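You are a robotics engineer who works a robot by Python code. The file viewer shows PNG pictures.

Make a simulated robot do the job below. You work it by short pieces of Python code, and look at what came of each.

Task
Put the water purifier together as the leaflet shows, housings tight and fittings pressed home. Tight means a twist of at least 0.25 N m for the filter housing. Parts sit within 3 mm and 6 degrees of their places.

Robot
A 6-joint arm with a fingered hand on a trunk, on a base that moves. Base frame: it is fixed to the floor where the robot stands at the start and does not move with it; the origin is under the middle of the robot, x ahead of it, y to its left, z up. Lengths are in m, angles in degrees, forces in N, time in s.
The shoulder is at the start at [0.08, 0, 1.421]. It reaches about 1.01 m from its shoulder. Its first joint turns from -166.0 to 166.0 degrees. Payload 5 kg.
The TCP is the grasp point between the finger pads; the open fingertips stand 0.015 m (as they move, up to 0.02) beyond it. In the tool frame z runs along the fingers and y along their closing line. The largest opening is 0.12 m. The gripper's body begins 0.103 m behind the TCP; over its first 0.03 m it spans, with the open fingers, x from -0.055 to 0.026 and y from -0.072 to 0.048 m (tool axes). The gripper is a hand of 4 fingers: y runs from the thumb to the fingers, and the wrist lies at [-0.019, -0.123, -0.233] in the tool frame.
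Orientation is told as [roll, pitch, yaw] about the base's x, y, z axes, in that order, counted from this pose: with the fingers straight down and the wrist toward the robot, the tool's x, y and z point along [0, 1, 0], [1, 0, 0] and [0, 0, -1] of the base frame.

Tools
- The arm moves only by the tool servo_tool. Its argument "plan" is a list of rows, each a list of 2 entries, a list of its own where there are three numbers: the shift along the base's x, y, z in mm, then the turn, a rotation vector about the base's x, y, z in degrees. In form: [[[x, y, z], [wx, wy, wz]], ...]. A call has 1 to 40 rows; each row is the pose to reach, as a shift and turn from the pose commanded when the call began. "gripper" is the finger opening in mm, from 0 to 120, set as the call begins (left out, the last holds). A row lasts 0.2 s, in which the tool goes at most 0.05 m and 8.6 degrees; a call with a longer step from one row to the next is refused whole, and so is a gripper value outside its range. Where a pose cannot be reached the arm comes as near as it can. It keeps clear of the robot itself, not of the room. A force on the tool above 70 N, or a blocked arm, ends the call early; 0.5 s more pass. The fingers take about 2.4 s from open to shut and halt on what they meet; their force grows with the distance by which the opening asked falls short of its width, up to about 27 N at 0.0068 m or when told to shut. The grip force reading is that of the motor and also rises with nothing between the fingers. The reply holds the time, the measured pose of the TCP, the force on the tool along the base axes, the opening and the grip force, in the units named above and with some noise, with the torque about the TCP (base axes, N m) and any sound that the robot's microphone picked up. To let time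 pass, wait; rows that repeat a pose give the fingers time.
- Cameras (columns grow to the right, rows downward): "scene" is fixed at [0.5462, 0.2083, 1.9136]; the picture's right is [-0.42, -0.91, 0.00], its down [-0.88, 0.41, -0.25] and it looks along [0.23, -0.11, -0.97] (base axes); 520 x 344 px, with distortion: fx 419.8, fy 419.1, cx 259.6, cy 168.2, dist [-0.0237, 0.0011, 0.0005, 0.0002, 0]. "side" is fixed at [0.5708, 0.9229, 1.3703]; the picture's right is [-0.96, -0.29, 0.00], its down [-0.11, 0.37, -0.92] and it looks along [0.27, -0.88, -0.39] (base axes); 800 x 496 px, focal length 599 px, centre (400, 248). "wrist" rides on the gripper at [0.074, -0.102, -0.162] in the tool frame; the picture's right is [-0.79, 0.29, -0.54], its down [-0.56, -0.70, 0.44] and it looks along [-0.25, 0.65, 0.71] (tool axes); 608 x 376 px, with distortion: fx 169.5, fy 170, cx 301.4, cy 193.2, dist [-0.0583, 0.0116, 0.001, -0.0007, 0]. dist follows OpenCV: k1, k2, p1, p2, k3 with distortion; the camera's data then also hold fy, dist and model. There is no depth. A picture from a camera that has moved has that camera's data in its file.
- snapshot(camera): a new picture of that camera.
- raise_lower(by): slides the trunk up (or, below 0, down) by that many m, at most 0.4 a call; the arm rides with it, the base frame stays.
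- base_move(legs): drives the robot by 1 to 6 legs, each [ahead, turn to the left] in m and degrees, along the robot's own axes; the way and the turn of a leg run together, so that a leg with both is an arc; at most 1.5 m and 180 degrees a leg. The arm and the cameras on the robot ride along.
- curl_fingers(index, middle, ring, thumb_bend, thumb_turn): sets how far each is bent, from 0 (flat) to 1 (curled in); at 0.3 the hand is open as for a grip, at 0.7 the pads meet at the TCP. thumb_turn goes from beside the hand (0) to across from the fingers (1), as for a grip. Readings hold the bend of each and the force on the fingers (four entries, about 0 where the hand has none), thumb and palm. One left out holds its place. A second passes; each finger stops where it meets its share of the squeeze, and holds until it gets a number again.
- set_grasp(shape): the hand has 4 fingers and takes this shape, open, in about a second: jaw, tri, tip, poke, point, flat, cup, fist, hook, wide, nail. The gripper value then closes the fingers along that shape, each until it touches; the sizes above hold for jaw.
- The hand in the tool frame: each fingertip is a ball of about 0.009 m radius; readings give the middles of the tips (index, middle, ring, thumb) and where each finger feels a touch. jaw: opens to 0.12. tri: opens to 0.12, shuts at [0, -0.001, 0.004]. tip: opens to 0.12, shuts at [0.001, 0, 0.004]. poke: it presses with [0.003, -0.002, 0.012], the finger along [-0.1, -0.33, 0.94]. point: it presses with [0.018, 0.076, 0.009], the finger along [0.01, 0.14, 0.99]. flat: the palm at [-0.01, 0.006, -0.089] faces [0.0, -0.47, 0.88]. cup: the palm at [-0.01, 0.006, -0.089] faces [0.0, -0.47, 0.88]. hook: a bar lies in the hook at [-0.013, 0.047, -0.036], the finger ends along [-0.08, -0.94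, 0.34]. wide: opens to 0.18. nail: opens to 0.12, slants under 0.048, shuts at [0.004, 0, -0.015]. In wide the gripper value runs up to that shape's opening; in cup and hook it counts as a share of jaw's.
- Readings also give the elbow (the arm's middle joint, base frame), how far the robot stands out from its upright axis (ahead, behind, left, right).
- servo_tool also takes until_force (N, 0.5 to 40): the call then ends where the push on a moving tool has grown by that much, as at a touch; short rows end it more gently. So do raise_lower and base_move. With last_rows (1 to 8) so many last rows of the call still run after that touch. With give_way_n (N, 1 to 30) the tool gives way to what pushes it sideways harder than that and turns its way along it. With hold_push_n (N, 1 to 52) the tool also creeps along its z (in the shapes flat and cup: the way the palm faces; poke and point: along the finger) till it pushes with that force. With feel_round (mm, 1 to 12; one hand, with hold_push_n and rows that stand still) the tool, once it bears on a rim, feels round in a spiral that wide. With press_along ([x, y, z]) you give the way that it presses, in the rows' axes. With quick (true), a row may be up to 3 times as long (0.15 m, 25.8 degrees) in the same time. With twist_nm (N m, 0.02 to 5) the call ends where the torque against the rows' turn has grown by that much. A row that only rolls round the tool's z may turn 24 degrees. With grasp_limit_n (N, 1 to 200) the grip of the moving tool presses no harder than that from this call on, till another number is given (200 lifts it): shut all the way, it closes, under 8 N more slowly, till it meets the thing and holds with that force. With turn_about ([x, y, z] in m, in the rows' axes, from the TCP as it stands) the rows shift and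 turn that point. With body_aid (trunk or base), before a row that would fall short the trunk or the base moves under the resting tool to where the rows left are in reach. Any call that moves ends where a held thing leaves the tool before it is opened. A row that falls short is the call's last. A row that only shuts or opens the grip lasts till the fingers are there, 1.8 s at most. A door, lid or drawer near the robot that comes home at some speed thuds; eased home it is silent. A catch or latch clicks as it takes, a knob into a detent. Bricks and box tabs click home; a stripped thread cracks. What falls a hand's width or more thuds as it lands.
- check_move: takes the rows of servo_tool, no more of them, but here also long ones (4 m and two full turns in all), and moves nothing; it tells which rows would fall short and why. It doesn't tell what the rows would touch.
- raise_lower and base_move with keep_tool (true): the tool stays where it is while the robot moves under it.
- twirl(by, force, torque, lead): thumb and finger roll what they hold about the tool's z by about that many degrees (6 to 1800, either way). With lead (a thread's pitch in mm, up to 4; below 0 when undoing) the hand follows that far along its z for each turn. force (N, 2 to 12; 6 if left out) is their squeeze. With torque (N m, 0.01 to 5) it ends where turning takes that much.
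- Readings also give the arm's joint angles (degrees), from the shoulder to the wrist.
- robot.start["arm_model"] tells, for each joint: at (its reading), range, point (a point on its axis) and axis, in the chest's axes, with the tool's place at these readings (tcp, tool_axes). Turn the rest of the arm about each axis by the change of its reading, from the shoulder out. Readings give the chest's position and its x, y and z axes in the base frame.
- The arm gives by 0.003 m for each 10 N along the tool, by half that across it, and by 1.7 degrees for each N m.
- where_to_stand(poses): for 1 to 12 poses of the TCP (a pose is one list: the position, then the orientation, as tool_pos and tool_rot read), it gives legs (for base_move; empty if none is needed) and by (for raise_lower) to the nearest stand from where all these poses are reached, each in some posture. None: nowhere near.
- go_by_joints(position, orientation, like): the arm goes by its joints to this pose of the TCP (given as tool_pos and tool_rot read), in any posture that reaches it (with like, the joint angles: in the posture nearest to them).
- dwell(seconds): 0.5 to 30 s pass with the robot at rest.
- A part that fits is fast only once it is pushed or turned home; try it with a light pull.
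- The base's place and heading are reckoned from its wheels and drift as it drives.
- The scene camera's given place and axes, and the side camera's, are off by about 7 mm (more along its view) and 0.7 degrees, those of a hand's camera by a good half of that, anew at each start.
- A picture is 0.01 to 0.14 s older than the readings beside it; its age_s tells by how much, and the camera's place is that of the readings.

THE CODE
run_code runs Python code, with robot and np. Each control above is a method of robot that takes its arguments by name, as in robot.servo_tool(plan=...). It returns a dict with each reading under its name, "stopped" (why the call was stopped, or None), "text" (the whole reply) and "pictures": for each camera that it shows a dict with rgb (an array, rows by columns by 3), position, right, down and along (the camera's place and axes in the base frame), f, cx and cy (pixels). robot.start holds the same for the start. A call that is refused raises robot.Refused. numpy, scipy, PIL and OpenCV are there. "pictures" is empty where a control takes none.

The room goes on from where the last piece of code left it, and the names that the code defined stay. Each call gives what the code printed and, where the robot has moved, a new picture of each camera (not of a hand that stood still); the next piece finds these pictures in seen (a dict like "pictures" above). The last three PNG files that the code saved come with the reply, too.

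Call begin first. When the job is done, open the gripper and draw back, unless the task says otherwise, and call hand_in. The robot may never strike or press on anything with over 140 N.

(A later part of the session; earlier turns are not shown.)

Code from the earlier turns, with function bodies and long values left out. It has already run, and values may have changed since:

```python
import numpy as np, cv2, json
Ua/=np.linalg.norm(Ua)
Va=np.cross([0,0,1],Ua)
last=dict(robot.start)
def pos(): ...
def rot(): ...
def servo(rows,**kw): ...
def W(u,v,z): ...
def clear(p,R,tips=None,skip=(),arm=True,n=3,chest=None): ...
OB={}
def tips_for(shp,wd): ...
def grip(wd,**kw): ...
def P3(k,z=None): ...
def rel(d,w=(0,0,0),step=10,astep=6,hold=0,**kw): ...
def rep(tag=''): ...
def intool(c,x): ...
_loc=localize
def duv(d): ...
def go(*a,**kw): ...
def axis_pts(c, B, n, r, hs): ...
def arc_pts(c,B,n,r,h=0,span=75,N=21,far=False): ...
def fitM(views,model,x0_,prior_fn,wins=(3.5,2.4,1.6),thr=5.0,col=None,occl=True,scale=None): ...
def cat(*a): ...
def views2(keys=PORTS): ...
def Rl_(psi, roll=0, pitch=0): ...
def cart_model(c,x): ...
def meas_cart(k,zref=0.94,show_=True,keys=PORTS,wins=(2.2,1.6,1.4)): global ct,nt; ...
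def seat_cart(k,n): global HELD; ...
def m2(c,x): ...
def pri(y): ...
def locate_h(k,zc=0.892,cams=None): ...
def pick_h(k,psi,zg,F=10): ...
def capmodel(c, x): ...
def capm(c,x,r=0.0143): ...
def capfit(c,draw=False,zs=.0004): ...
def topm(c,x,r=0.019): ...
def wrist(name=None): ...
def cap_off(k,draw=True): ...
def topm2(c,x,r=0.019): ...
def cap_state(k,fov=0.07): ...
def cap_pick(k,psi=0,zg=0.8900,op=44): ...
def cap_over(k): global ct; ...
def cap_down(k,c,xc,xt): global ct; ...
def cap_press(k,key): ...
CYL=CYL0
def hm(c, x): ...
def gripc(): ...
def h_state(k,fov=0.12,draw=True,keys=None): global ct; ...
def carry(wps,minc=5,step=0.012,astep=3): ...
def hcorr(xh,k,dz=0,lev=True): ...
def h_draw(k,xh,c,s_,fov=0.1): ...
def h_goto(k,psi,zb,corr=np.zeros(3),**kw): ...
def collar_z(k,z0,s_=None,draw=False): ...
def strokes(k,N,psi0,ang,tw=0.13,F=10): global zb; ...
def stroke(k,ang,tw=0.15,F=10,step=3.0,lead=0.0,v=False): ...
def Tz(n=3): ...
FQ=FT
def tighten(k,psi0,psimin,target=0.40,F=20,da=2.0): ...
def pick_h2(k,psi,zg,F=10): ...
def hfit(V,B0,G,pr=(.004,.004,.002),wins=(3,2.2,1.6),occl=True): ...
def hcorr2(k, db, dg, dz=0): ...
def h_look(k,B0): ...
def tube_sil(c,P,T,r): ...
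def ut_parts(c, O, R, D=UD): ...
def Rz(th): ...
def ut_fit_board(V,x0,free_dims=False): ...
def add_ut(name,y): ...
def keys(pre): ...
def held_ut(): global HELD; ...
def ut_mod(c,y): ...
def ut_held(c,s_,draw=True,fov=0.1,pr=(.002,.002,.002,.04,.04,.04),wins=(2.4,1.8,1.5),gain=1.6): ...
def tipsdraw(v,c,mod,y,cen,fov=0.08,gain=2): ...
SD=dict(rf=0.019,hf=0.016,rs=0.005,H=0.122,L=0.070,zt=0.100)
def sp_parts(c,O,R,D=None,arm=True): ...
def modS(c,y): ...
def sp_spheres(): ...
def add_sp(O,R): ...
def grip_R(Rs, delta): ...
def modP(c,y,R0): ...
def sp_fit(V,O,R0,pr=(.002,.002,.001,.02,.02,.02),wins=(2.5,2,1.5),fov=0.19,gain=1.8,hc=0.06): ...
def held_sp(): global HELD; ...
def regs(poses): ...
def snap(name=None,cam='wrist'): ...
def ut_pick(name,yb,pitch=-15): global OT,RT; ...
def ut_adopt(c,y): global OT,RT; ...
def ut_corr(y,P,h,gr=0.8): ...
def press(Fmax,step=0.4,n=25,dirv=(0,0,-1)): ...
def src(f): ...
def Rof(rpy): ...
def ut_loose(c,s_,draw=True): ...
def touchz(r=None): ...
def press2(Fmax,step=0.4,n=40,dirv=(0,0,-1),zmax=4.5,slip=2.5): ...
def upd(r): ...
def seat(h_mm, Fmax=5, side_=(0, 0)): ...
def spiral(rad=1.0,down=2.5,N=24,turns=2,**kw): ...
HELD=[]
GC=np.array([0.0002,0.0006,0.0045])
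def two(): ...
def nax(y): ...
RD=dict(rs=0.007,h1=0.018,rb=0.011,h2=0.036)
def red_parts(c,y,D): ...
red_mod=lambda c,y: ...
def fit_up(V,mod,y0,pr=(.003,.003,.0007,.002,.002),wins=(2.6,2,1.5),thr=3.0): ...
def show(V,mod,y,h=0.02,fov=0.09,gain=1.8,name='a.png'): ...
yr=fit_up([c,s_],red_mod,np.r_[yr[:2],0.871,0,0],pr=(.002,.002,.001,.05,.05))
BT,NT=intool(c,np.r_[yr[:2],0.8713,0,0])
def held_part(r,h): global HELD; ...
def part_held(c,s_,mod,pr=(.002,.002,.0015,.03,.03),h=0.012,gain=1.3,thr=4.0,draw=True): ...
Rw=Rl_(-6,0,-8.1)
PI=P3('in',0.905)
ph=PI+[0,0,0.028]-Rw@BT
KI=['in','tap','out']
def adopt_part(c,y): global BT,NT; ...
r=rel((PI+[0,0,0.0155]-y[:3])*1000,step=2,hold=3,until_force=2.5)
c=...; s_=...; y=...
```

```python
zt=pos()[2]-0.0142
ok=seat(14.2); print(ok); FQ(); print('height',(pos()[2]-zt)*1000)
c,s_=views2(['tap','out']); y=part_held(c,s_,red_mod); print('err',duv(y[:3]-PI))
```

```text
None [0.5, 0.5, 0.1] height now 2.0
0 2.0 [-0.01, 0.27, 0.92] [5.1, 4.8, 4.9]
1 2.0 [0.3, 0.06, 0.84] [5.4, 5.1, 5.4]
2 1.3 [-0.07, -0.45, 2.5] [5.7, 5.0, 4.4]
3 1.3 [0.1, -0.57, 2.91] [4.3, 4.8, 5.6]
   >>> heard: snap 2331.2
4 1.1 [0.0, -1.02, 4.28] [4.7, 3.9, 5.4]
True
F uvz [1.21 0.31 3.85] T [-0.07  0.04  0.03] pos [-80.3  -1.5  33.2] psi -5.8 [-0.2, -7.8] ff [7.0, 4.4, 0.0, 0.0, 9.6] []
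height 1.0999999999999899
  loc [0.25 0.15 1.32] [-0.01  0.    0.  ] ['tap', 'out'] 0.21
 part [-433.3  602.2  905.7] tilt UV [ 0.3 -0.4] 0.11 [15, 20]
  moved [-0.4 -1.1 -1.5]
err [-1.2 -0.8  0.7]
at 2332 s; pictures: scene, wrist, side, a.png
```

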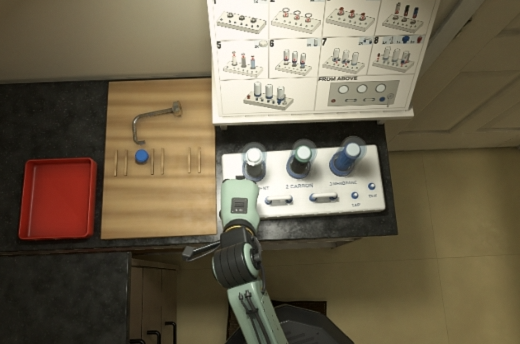

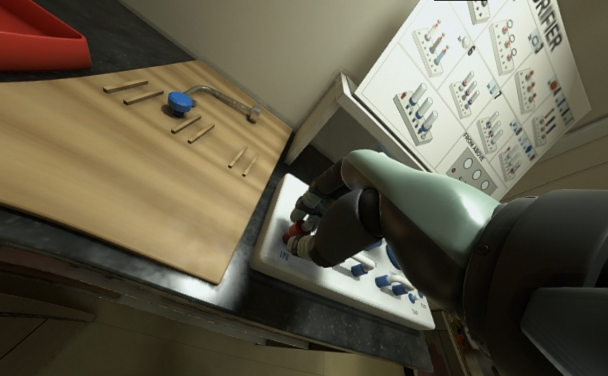

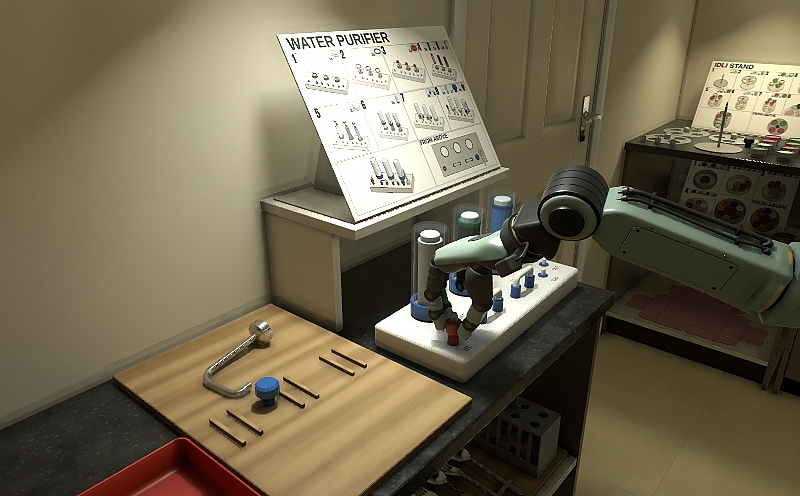

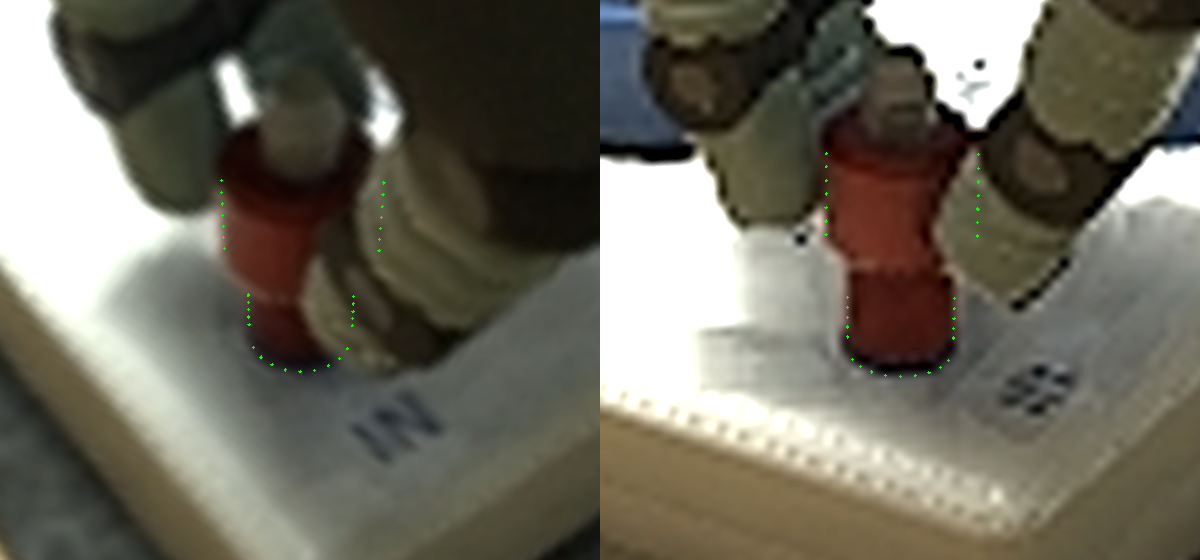

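```python
cu=0
for i in range(14):
    r=servo([[[0,0,0.5],[0,0,0]]]*3); cu+=0.5; F=r['mean force']; print(cu,round((pos()[2]-zt)*1000,1),F[2],end=' | ')
    if F[2]<-2.5 or (pos()[2]-zt)>0.0035: break
rel([0,0,-1.5],step=0.75,hold=1); FQ()
grip(32); rep(); HELD=[]
CYL['redin']=[PI@Ua,PI@Va,0.0115,0.905,0.954]
r=rel(np.array([0,0,45]),step=5,until_force=2); print(r['stopped'])
go(W(-0.47,0.59,1.01),rot(),step=0.01)
Rk=Rl_(10,0,-4); pK=P3('knob',0.895)-Rk@GC
go(W(-0.62,0.70,0.99),Rk,step=0.015,astep=3,gripper=42)
go(pK+[0,0,0.045],Rk,step=0.008,hold=2)
KD=dict(rs=0.008,h1=0.018,rb=0.0152,h2=0.0295)
def knob_parts(c,y,D):
    n=nax(y); B=y[:3]
    return cat(axis_pts(c,B,n,D['rs'],np.linspace(0.002,0.006,3)),arc_pts(c,B,n,D['rs'],0,span=65,N=9),axis_pts(c,B,n,D['rb'],np.linspace(D['h1']+0.002,D['h2']-0.002,5)),arc_pts(c,B,n,D['rb'],D['h2'],span=70,N=11,far=True),arc_pts(c,B,n,D['rb'],D['h1'],span=70,N=11))
knob_mod=lambda c,y: knob_parts(c,y,KD)
c,s_=two(); y0=np.r_[P3('knob',0.871),0,0]; yk=fit_up([c,s_],knob_mod,y0); show([c,s_],knob_mod,yk,fov=0.12)
```

```text
0.5 1.2 3.05 | 1.0 1.2 2.83 | 1.5 1.3 1.27 | 2.0 1.3 1.41 | 2.5 1.4 0.99 | 3.0 1.6 -1.17 | 3.5 1.6 -1.71 | 4.0 1.6 -3.47 | F uvz [ 0.22 -0.99 -0.72] T [-0.02 -0.02  0.03] pos [-81.4  -0.5  33.4] psi -5.8 [-0.3, -7.6] ff [7.1, 3.5, 0.0, 0.1, 9.8] []
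 uvz [-0.434, 0.603, 0.939] psi -5.8 rp [-0.4, -7.8] F [-0.24, -0.18, -0.25] T [0.0, 0.01, 0.02] w 0.0334 g 0.1 ff [0.0, 0.0, 0.0, 0.1, 0.0, 0.1] []
None
go [-0.47   0.591  1.009] psi -5.8 err [ 1.3 -0.2 -0.7] clr (14, 'cw') stop None
go [-0.62  0.7   0.99] psi 9.9 err [-0.3 -0.2  0. ] clr (38, 'cw') stop None
go [-0.664  0.743  0.944] psi 9.9 err [-0.2 -0.9  0.1] clr (33, 'knob') stop None
 part [-667.5  739.9  873.8] tilt UV [-0. -0.] 0.31 [33, 46]
at 2349 s; pictures: scene, wrist, side, a.png
```

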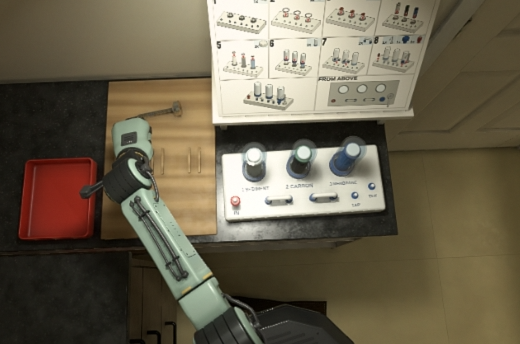

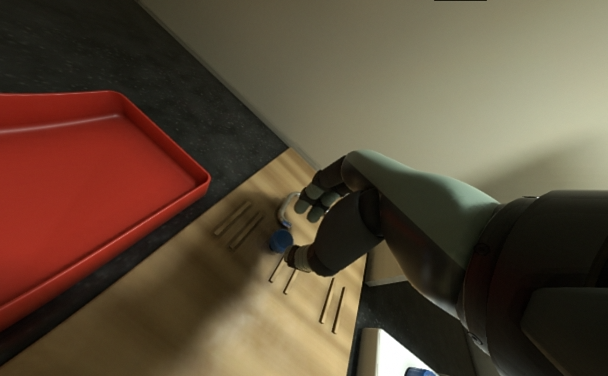

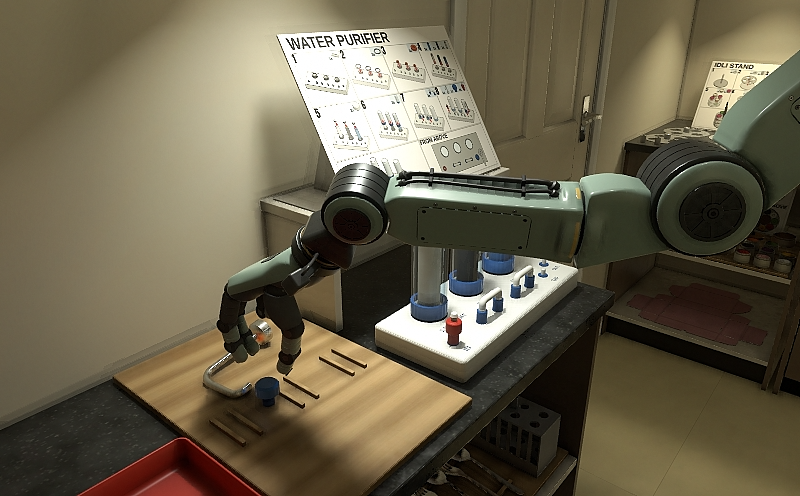

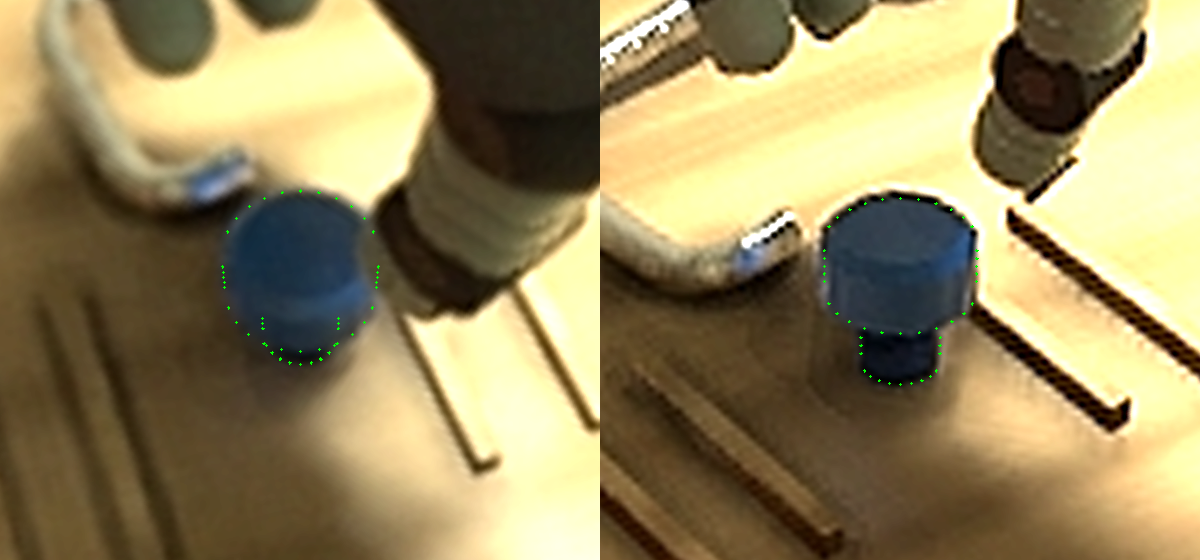

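```python
def modK(c,y): return knob_parts(c,np.r_[y[:3],0,0],dict(KD,h1=y[3],h2=y[4],rb=y[5]))
x0=np.r_[P3('knob',0.871),0.018,0.030,0.0152]
x,e,n=fitM([c,s_],modK,x0,lambda y:(y-x0)/np.array([.003,.003,.0003,.003,.003,.001]),wins=(2.6,2,1.5),thr=3,scale=[.001]*6); print(duv(x[:3]),x[3:]*1000,e,n)
for v in (c,s_):
    xx,e,n=fitM([v],modK,x0,lambda y:(y-x0)/np.array([.005,.005,.0001,.003,.003,.001]),wins=(2.6,2,1.5),thr=3,scale=[.001]*6); print(duv(xx[:3]),xx[3:]*1000,e,n)
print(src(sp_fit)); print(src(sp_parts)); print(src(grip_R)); print(SD); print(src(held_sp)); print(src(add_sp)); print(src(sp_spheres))
for psi in (0,10,20,40,60):
    R=Rl_(psi,0,-4); p=P3('knob',0.896)-R@GC; print(psi,clear(p,R,tips=tips_for('tri',40),skip=('knob',)))
```

```text
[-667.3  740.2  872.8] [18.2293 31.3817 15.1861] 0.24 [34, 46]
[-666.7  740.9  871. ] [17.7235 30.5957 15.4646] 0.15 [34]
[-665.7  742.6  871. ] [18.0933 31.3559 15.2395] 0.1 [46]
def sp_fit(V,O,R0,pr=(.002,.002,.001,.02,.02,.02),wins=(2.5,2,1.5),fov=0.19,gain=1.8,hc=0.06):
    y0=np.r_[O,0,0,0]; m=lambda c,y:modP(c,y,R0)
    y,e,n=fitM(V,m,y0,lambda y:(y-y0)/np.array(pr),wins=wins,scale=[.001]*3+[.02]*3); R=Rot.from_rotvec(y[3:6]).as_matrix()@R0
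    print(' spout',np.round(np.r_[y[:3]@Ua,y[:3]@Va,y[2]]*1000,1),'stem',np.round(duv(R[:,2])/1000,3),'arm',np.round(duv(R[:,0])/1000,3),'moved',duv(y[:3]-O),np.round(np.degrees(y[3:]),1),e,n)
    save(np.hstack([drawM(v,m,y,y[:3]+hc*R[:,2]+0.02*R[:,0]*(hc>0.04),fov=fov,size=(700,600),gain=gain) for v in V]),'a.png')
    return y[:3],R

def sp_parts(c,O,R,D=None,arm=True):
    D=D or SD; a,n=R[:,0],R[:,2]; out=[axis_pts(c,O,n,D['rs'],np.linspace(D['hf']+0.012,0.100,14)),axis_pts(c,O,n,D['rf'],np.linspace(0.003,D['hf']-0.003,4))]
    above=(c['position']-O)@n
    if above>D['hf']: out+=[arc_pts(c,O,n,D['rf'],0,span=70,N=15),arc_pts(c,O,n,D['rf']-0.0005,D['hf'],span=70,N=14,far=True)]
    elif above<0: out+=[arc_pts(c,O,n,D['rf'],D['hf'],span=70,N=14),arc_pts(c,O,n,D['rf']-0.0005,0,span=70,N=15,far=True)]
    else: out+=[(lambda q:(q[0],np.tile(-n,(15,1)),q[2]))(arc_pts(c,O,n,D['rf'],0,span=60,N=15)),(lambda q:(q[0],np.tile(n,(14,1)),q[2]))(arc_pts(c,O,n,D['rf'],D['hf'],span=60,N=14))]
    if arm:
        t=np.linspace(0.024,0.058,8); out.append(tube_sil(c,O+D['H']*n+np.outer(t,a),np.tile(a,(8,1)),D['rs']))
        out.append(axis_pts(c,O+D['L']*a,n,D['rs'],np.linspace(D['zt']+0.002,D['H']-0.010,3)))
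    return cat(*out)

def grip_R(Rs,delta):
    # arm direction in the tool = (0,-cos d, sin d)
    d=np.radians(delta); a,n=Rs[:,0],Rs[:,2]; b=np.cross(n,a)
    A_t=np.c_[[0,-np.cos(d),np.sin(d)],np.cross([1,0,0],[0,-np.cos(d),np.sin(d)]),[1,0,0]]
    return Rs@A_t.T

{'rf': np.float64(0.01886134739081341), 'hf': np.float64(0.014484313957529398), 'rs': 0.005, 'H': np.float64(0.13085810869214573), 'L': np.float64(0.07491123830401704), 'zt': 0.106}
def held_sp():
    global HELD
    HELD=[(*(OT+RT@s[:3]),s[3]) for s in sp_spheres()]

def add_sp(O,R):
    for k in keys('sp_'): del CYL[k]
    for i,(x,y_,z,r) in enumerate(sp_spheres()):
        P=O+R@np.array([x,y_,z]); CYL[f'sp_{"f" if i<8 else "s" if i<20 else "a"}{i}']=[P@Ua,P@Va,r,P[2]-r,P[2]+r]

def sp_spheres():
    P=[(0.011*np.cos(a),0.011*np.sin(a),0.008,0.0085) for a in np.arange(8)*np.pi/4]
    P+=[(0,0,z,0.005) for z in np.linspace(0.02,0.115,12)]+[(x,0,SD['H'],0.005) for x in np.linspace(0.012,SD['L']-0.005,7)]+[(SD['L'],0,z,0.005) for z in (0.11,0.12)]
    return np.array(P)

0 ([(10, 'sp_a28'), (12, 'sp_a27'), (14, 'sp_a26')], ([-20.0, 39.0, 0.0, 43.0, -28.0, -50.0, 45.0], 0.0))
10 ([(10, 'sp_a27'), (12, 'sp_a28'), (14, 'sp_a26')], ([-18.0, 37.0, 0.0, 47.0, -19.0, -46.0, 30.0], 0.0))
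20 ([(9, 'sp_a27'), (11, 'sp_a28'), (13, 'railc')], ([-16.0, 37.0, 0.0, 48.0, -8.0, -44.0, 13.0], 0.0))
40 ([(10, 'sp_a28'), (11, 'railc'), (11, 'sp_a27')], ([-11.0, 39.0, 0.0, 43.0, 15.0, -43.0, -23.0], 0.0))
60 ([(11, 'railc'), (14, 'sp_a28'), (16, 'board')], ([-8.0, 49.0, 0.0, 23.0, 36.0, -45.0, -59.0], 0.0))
at 2349 s; pictures: none, as the robot has not moved
```

```python
KD.update(h2=0.031,rb=0.0153)
PRZ=(.003,.003,.0002,.002,.002)
yk=fit_up([c],knob_mod,np.r_[P3('knob',0.871),0,0],pr=PRZ)
d=yk[:3]+[0,0,0.025]-c['tp']-c['tR']@GC; print(duv(d))
r=rel((d+[0,0,0.016])*1000,step=4,until_force=2,hold=2,gripper=41); print(r['stopped'])
c,s_=two(); yk=fit_up([c],knob_mod,yk,pr=PRZ); d=yk[:3]+[0,0,0.025]-c['tp']-c['tR']@GC; print(duv(d))
r=rel(d*1000,step=2,until_force=2,hold=2); print(r['stopped'])
c,s_=two(); yk=fit_up([c],knob_mod,yk,pr=PRZ); d=yk[:3]+[0,0,0.025]-c['tp']-c['tR']@GC; print(duv(d)); print(last['fingertips'],gripc())
show([c,s_],knob_mod,yk,fov=0.11)
```

```text
part [-666.8  740.8  871. ] tilt UV [-0. -0.] 0.17 [33]
[ -2.1  -2.4 -44.2]
None
 part [-667.9  740.3  871. ] tilt UV [-0. -0.] 0.22 [31]
[  0.9   0.7 -15.7]
None
 part [-667.7  742.2  871. ] tilt UV [-0. -0.] 0.26 [43]
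[-1.3  0.7 -1. ]
[[0.0112, 0.0286, 0.0053], [-0.0112, 0.0292, 0.004], [-0.033, -0.0085, -0.0661], [-0.0004, -0.0299, 0.0029]] [-0.0008  0.0006  0.0041]
at 2354 s; pictures: scene, wrist, side, a.png
```

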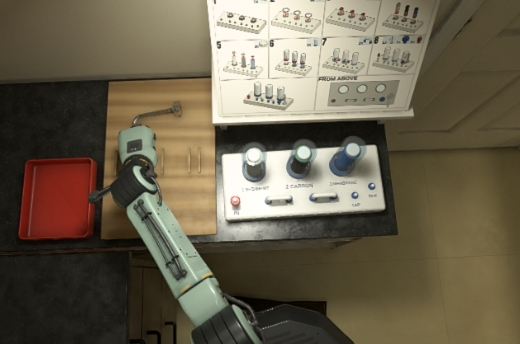

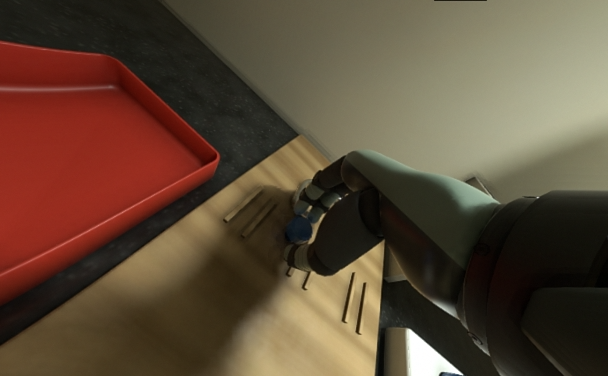

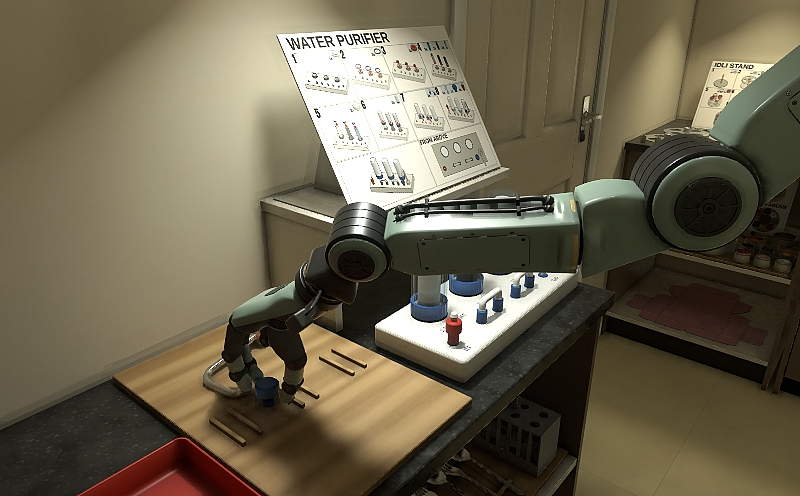

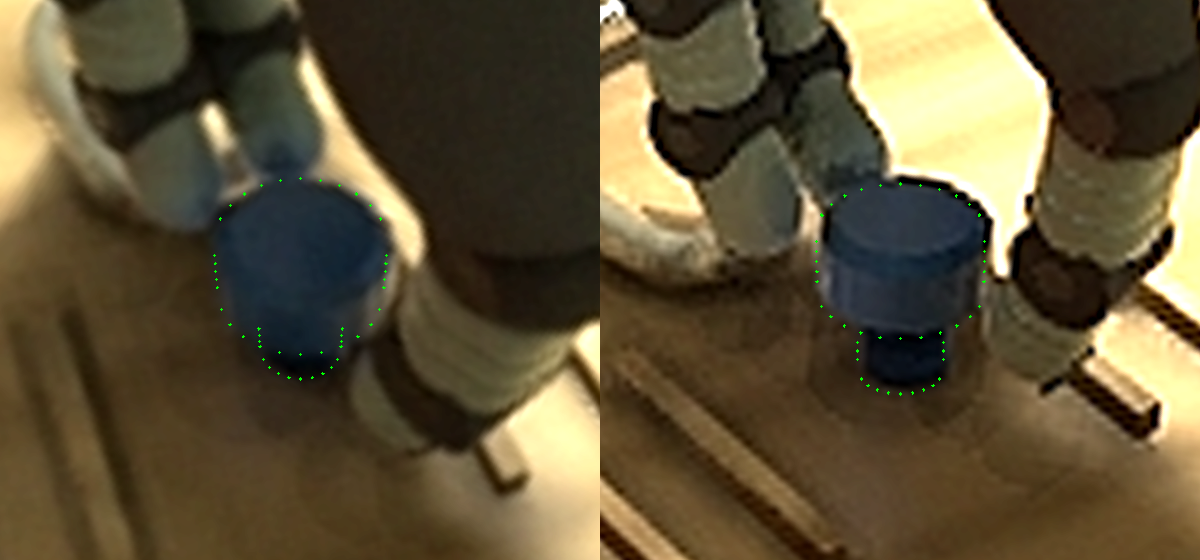

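```python
grip(35); grip(10,grasp_limit_n=3); rep(); grip(10,grasp_limit_n=9); rep()
c,s_=two(); yk=fit_up([c],knob_mod,np.r_[yk[:2],0.871,0,0],pr=(.002,.002,.0003,.01,.01))
BT,NT=intool(c,yk); print(BT,NT,gripc())
r=rel([0,0,30],step=4); print(r['stopped'],r['width'],r['finger forces'])
del CYL['knob']
HELD=[(*(BT+NT*0.008),0.008),(*(BT+NT*0.024),0.015)]
c,s_=two(); y=part_held(c,s_,knob_mod,h=0.02,gain=1.8)
```

```text
uvz [-0.666, 0.74, 0.901] psi 9.9 rp [0.1, -3.9] F [-0.06, 0.07, 0.36] T [0.04, 0.04, 0.01] w 0.0229 g 3.0 ff [2.1, 1.8, 0.0, 0.0, 3.5, 0.1] ['touch: [[0.0096, 0.0151, 0.0057], [-0.0078, 0.014, 0.0036], -, [-0.0006, -0.0145, 0.004]]']
 uvz [-0.666, 0.741, 0.901] psi 9.9 rp [0.1, -3.9] F [-0.18, -0.15, -0.25] T [0.03, 0.0, -0.01] w 0.025 g 9.8 ff [4.8, 4.5, 0.0, 0.1, 8.9, 0.0] ['touch: [[0.0088, 0.0142, 0.0035], [-0.0083, 0.0156, 0.0041], -, [0.0004, -0.0138, 0.0042]]']
 part [-666.8  743.   871. ] tilt UV [-0.1 -0.1] 0.29 [24]
[0.0002 0.0004 0.0305] [ 0.0032  0.0664 -0.9978] [0.002  0.0013 0.0045]
None 0.0247 [5.1, 4.3, 0.0, 0.0, 9.1, 0.1]
 part [-670.1  738.8  906.2] tilt UV [-0.3 -2.3] 0.33 [28, 35]
  moved [-2.1 -3.7  6. ]
at 2358 s; pictures: scene, wrist, side, a.png
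```

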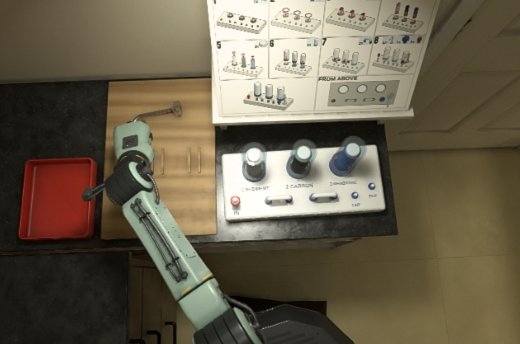

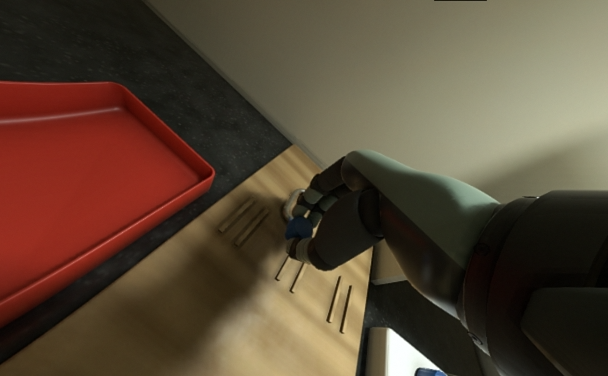

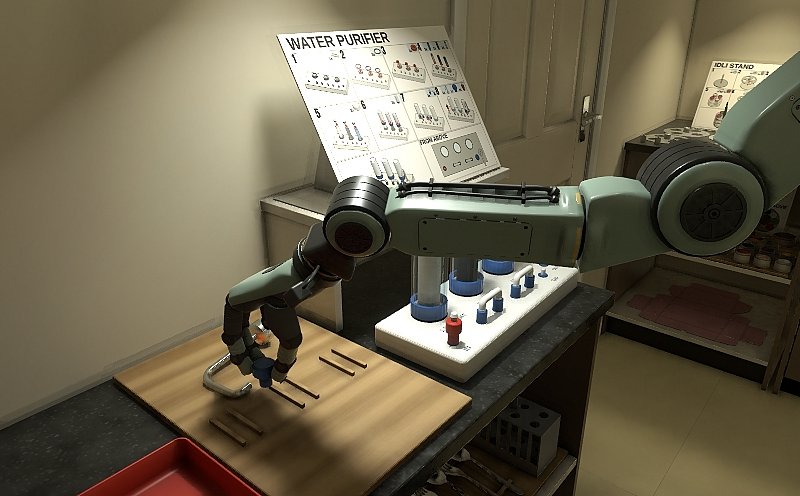

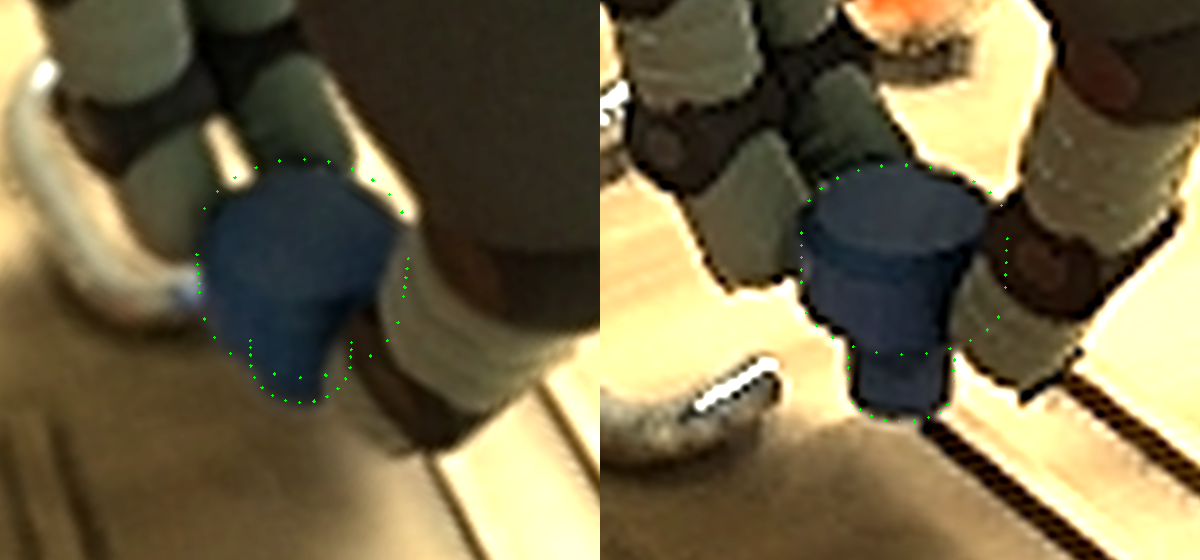

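```python
PT=P3('tap',0.905); Rw=Rl_(-32,0,-4); ph=PT+[0,0,0.028]-Rw@BT
Rm=Rl_(0,0,-8)
carry([(pos()+[0,0,0.045],rot()),(W(-0.56,0.60,1.02),Rm),(W(-0.45,0.565,1.025),Rm),(W(-0.2,0.56,1.02),Rl_(-15,0,-6)),(W(-0.14,0.58,1.0),Rw),(ph+[0,0,0.015],Rw),(ph,Rw)],step=0.012)
upd(robot.dwell(seconds=0.5))
c,s_=views2(['in','tap','out'][1:])
O=c['tp']+c['tR']@BT; n=c['tR']@NT; y0=np.r_[O,n[:2]/n[2]]; print(duv(O-PT),gripc())
show([c,s_],knob_mod,y0,h=0.005,gain=1.2)
```

```text
[-0.666  0.74   0.978] 0.0247 [5.1, 4.2, 0.0, 0.0, 8.9, 0.0] []
[-0.561  0.601  1.016] 0.0246 [4.8, 4.4, 0.0, 0.0, 9.0, 0.0] []
[-0.449  0.564  1.028] 0.0246 [5.0, 4.3, 0.0, 0.1, 8.8, 0.0] []
[-0.2    0.561  1.018] 0.0236 [3.6, 3.8, 0.0, 0.0, 8.4, 0.0] []
[-0.14   0.58   1.001] 0.0236 [3.6, 3.9, 0.0, 0.0, 8.4, 0.1] []
[-0.138  0.602  0.979] 0.0242 [4.8, 4.0, 0.0, 0.0, 8.8, 0.1] []
[-0.139  0.6    0.963] 0.0243 [5.2, 4.3, 0.0, 0.0, 8.9, 0.1] []
  loc [-1.05 -0.21  0.89] [-0.  0. -0.] ['tap'] 0.17
[-0.1 -2.2 28.5] [-0.0001  0.0006  0.0037]
at 2374 s; pictures: scene, wrist, side, a.png
```

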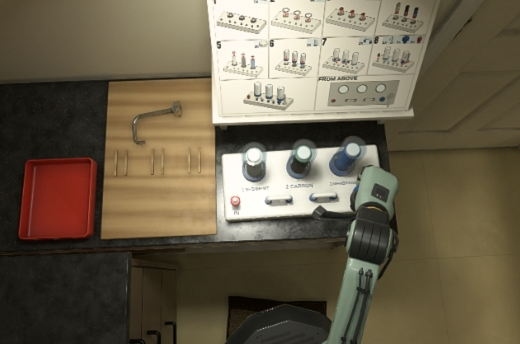

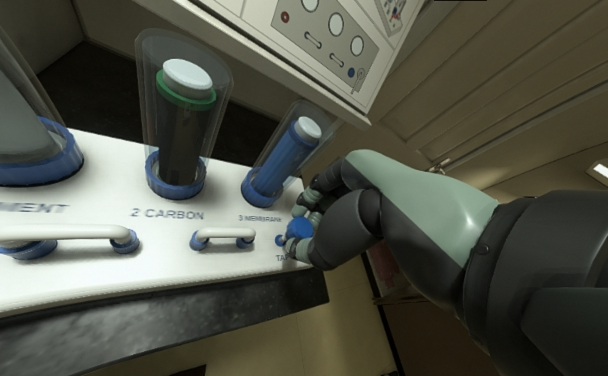

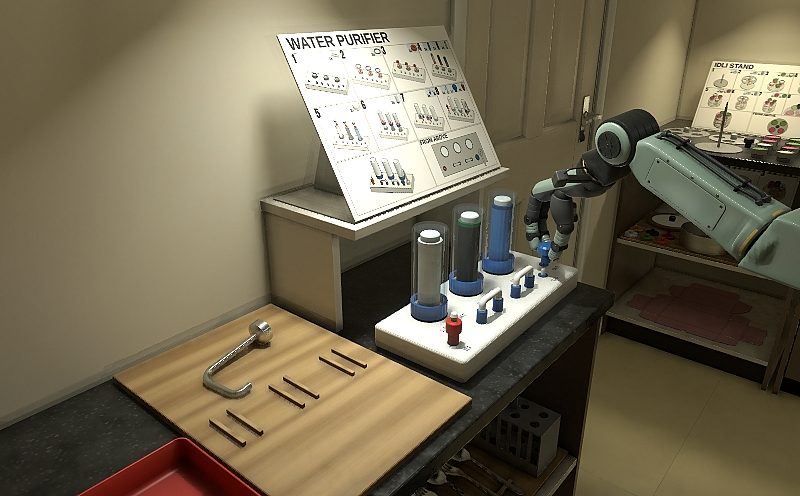

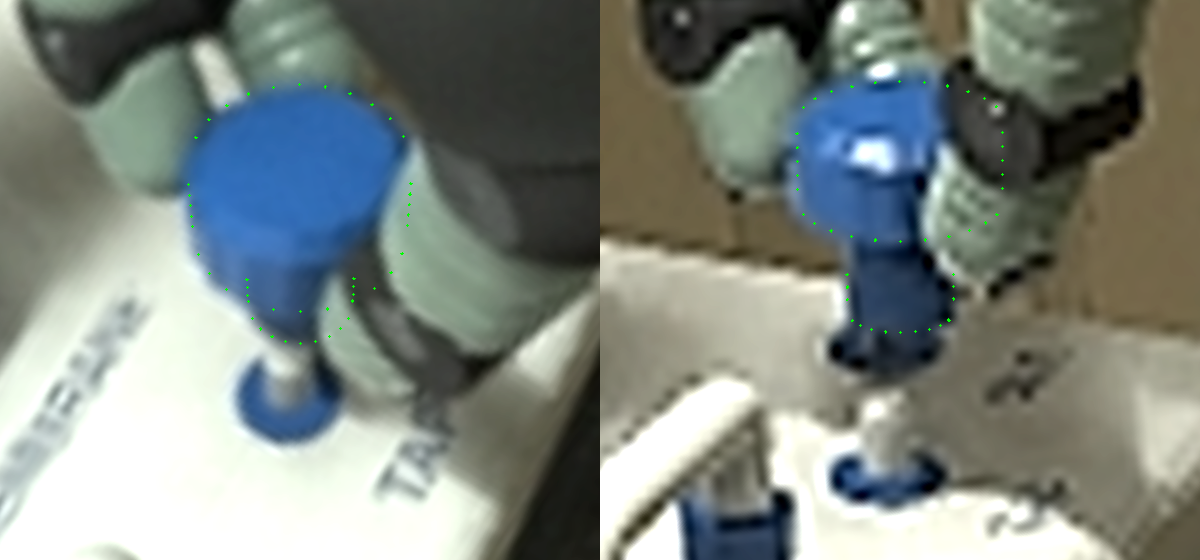

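```python
def knob_vis(c,y):
    P,Nn,T=knob_parts(c,y,KD)
    # keep the points on the side away from the thumb (fixed mask, from the prior pose)
    if 'mask' not in c:
        v=y[:3]-c['position']; v[2]=0; v/=np.linalg.norm(v); rgt=np.array([v[1],-v[0],0]); lat=(P-y[:3])@rgt; h=P[:,2]-y[2]
        c['mask']=np.where(h>0.0295,lat<0.011,np.where(h>0.01,lat<0.002,lat<(0.0015 if c['f']<300 else 0.01)))
    m=c['mask']; return P[m],Nn[m],T[m]
PRK=(.0012,.0012,.0006,.025,.025)
y=part_held(c,s_,knob_vis,pr=PRK,h=0.005,gain=1.2); print('err',duv(y[:3]-PT)); adopt_part(c,y)
r=rel((PT+[0,0,0.0155]-y[:3])*1000,step=2,hold=3,until_force=2.5); print(r['stopped'])
for it in range(3):
    c,s_=views2(['tap','out']); y=part_held(c,s_,knob_vis,pr=PRK,h=0.005,gain=1.2); e=duv(y[:3]-PT); print('err',e)
    if np.hypot(e[0],e[1])<0.7 or it==2: break
    rel(-(e[0]*Ua+e[1]*Va)*0.7,step=0.4,hold=3)
```

```text
Traceback (most recent call last):
  File "code252", line 3, in fit_up
    y0=np.array(y0,float); y,e,n=fitM(V,mod,y0,lambda y:(y-y0)/np.array(pr),wins=wins,thr=thr,scale=[.001,.001,.001,.03,.03])
                                 ~~~~^^^^^^^^^^^^^^^^^^^^^^^^^^^^^^^^^^^^^^^^^^^^^^^^^^^^^^^^^^^^^^^^^^^^^^^^^^^^^^^^^^^^^^^^
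  File "code94", line 27, in fitM
    E=[search(c,*model(c,x),win,thr,occl,col) for c in views]
       ~~~~~~^^^^^^^^^^^^^^^^^^^^^^^^^^^^^^^^
  File "code94", line 21, in search
    j=g[:,5:-5].argmax(1)+5; ok=(j>5)&(j<len(s)-6)&valid(c,p)&(g[np.arange(len(j)),j]>thr)
                                                   ~~~~~^^^^^
  File "code18", line 14, in valid
    q=np.clip(px,0,[w-1,h-1]).astype(int); ok&=c['mask'][q[:,1],q[:,0]]>0
                                               ~~~~~~~~~^^^^^^^^^^^^^^^
IndexError: too many indices for array: array is 1-dimensional, but 2 were indexed
at 2374 s; pictures: none, as the robot has not moved
```

```python
def knob_vis(c,y):
    P,Nn,T=knob_parts(c,y,KD)
    if 'kvis' not in c:
        v=y[:3]-c['position']; v[2]=0; v/=np.linalg.norm(v); rgt=np.array([v[1],-v[0],0]); lat=(P-y[:3])@rgt; h=P[:,2]-y[2]
        c['kvis']=np.where(h>0.0295,lat<0.011,np.where(h>0.01,lat<0.002,lat<(0.0015 if c['f']<300 else 0.01)))
    m=c['kvis']; return P[m],Nn[m],T[m]
c,s_=views2(['tap','out'])
y=part_held(c,s_,knob_vis,pr=PRK,h=0.005,gain=1.2); print('err',duv(y[:3]-PT)); adopt_part(c,y)
r=rel((PT+[0,0,0.0155]-y[:3])*1000,step=2,hold=3,until_force=2.5); print(r['stopped'])
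for it in range(3):
    c,s_=views2(['tap','out']); y=part_held(c,s_,knob_vis,pr=PRK,h=0.005,gain=1.2); e=duv(y[:3]-PT); print('err',e)
    if np.hypot(e[0],e[1])<0.7 or it==2: break
    rel(-(e[0]*Ua+e[1]*Va)*0.7,step=0.4,hold=3)
```

```text
loc [-1.06 -0.22  0.92] [-0.  0. -0.] ['tap'] 0.16
 part [-137.5  601.3  933.5] tilt UV [-2.1 -0.3] 0.2 [23, 29]
  moved [-0.1  0.2 -0.1]
err [-0.1 -2.  28.5]
None
  loc [ 0.57 -4.11 -5.06] [ 0.01 -0.    0.  ] ['tap', 'out'] 0.21
 part [-134.   605.6  914. ] tilt UV [-1.9  0.1] 0.28 [22, 20]
  moved [ 0.3 -0.6  0.1]
err [3.3 2.4 9. ]
  loc [-0.41 -1.02 -0.63] [0. 0. 0.] ['tap', 'out'] 0.2
 part [-140.7  601.4  921.8] tilt UV [-1.6  0.3] 0.2 [21, 29]
  moved [-1.8 -1.2  2.4]
err [-3.3 -1.8 16.8]
  loc [ 0.44 -3.74 -5.93] [ 0. -0.  0.] ['tap', 'out'] 0.21
 part [-133.9  605.4  913.7] tilt UV [-1.3  0.2] 0.32 [21, 19]
  moved [-0.2 -0.5  0.4]
err [3.5 2.1 8.7]
at 2381 s; pictures: scene, wrist, side, a.png
```

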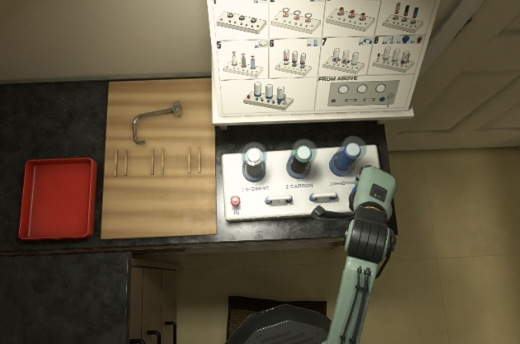

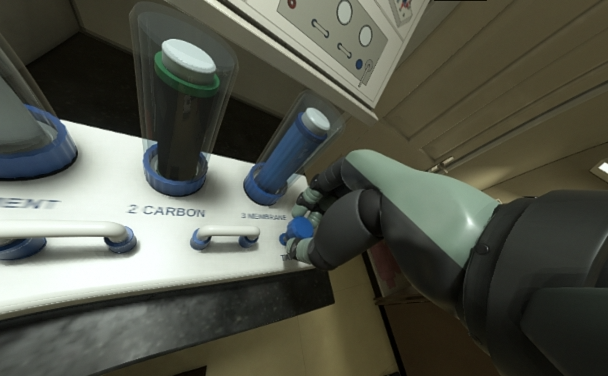

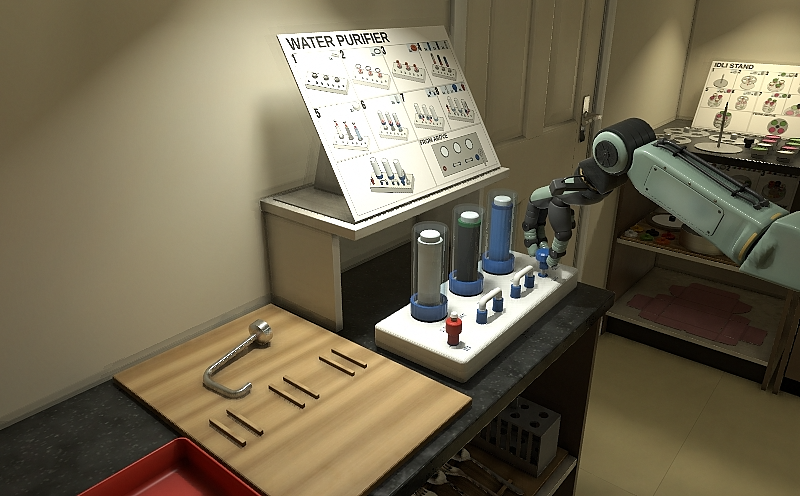

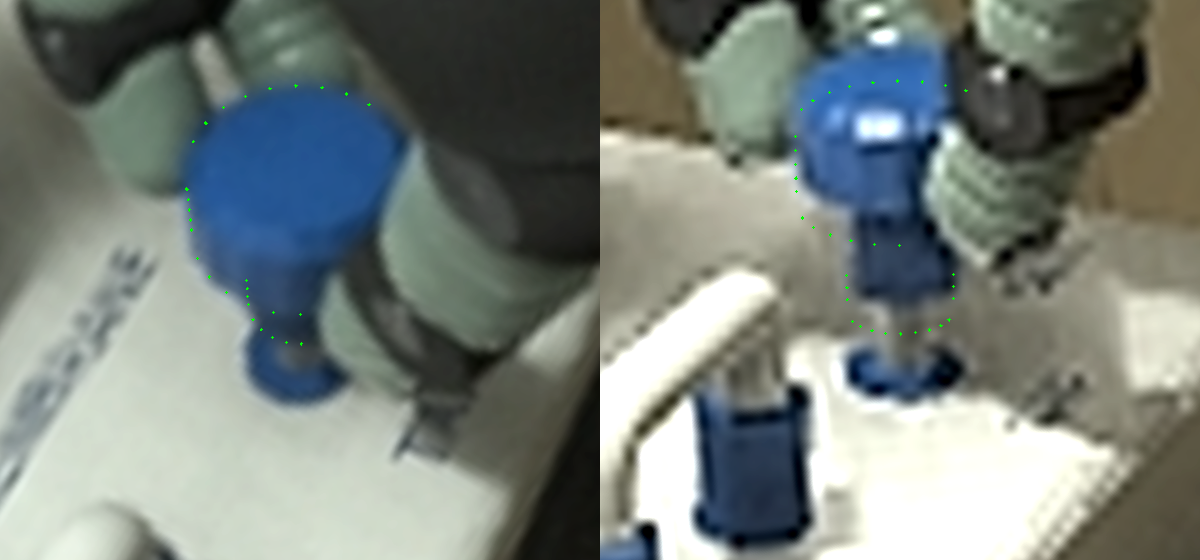

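```python
print(OB['tap'],OB['out'])
def flange_fit(c,k,span=(-100,60)):
    X=np.array(OB[k][:3]); r_=OB[k][3]
    def m(c,y):
        B=np.r_[y[:2],X[2]]; v=B-c['position']; v[2]=0; v/=np.linalg.norm(v); rgt=np.array([v[1],-v[0],0]); th=np.radians(np.linspace(span[0],span[1],17))
        e=-np.outer(np.cos(th),v)+np.outer(np.sin(th),rgt); return B+r_*e,e,np.cross([0,0,1.],e)
    x,e,n=fitM([c],m,X[:2],lambda y:(y-X[:2])/0.003,wins=(2.5,2,1.5),thr=4,scale=[.001,.001]); return duv(np.r_[x-X[:2],0])[:2],e,n,m,x
c,s_=two()
y=part_held(c,s_,knob_vis,pr=PRK,h=0.005,gain=1.2); print('err',duv(y[:3]-PT))
for v in (c,s_):
    f=flange_fit(v,'tap'); print(f[:3])
    yy=fit_up([v],knob_vis,y,pr=(.0015,.0015,.0002,.01,.01)); print('  rel',duv(yy[:3]-PT)[:2]-f[0])
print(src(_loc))
```

```text
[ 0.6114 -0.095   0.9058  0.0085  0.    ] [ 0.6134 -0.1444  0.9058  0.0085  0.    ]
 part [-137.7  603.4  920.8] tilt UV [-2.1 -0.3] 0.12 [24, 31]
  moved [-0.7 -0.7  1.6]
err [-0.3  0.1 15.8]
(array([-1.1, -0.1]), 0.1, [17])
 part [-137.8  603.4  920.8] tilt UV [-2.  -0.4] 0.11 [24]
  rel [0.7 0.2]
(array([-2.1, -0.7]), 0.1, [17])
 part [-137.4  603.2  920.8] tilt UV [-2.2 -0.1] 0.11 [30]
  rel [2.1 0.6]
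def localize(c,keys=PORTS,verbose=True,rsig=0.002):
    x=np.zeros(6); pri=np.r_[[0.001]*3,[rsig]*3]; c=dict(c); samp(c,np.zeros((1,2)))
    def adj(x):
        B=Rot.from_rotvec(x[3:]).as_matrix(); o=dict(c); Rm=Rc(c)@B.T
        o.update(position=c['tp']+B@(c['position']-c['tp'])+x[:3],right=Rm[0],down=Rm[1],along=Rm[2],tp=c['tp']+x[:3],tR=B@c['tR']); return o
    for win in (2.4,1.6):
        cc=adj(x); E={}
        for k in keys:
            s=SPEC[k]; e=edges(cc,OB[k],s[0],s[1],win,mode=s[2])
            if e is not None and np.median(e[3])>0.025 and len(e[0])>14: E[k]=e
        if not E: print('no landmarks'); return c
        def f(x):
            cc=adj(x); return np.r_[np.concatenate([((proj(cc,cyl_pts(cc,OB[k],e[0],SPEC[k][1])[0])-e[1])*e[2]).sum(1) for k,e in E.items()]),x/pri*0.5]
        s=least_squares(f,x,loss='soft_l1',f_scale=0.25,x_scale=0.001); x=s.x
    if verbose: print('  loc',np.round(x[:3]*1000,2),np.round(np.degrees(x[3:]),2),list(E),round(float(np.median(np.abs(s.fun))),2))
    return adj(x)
at 2381 s; pictures: a.png
```

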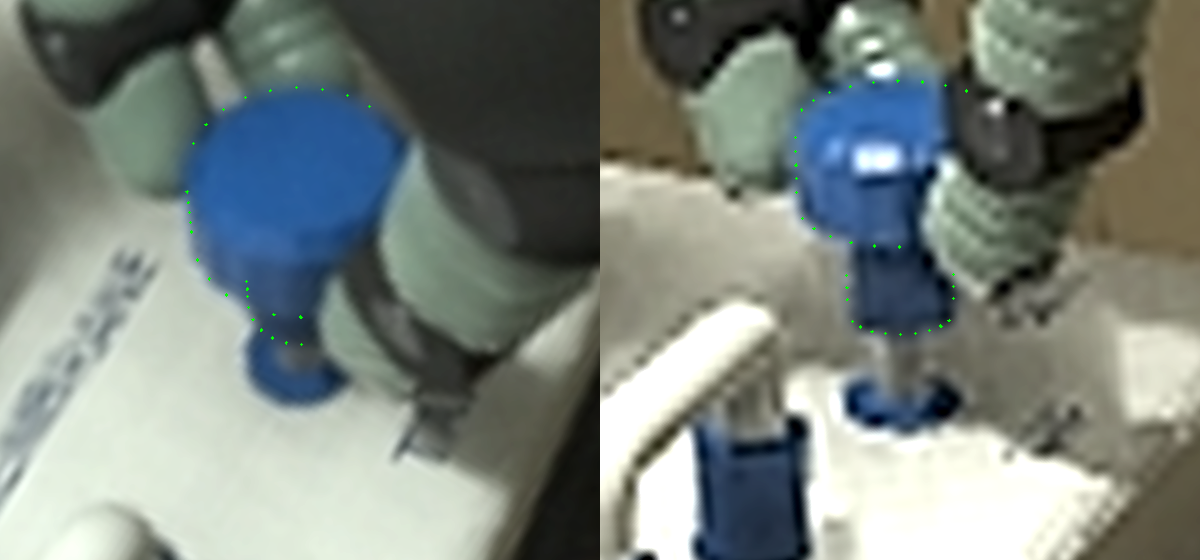

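```python
adopt_part(c,y)
r=rel([0,0,0],Va*1.6,astep=0.5,hold=2,turn_about=(rot()@BT).tolist())
c,s_=two(); y=part_held(c,s_,knob_vis,pr=PRK,h=0.005,gain=1.2); e=duv(y[:3]-PT); print('err',e)
zt=pos()[2]-e[2]/1000
ok=seat(e[2],side_=(-(e[0]+0.5)*0.7,-e[1]*0.7)); print(ok); FQ(); print('height',(pos()[2]-zt)*1000)
c,s_=two(); y=part_held(c,s_,knob_vis,pr=PRK,h=0.005,gain=1.2); print('err',duv(y[:3]-PT))
```

```text
part [-138.5  603.4  921.7] tilt UV [-1.  -0.4] 0.12 [24, 32]
  moved [-0.2  0.  -0.5]
err [-1.1  0.2 16.7]
None [-0.4, -0.3, 0.7] height now 2.2
0 1.9 [0.15, -0.32, 1.91] [5.5, 4.7, 4.0]
1 1.9 [0.63, 0.38, 1.92] [4.9, 4.3, 4.3]
   >>> heard: snap 2388.9
2 1.8 [-0.01, -0.58, 4.59] [3.9, 3.7, 3.6]
True
F uvz [-0.08 -0.48  4.27] T [-0.03 -0.06  0.02] pos [214.5  -0.7  30.9] psi -31.8 [1.2, -3.4] ff [5.6, 4.6, 0.1, 0.0, 9.8] []
height 1.8000000000000238
 part [-138.4  603.3  906.5] tilt UV [0.2 0.1] 0.42 [19, 31]
  moved [ 0.1 -0.2 -0.3]
err [-1.   0.1  1.5]
at 2390 s; pictures: scene, wrist, side, a.png
```

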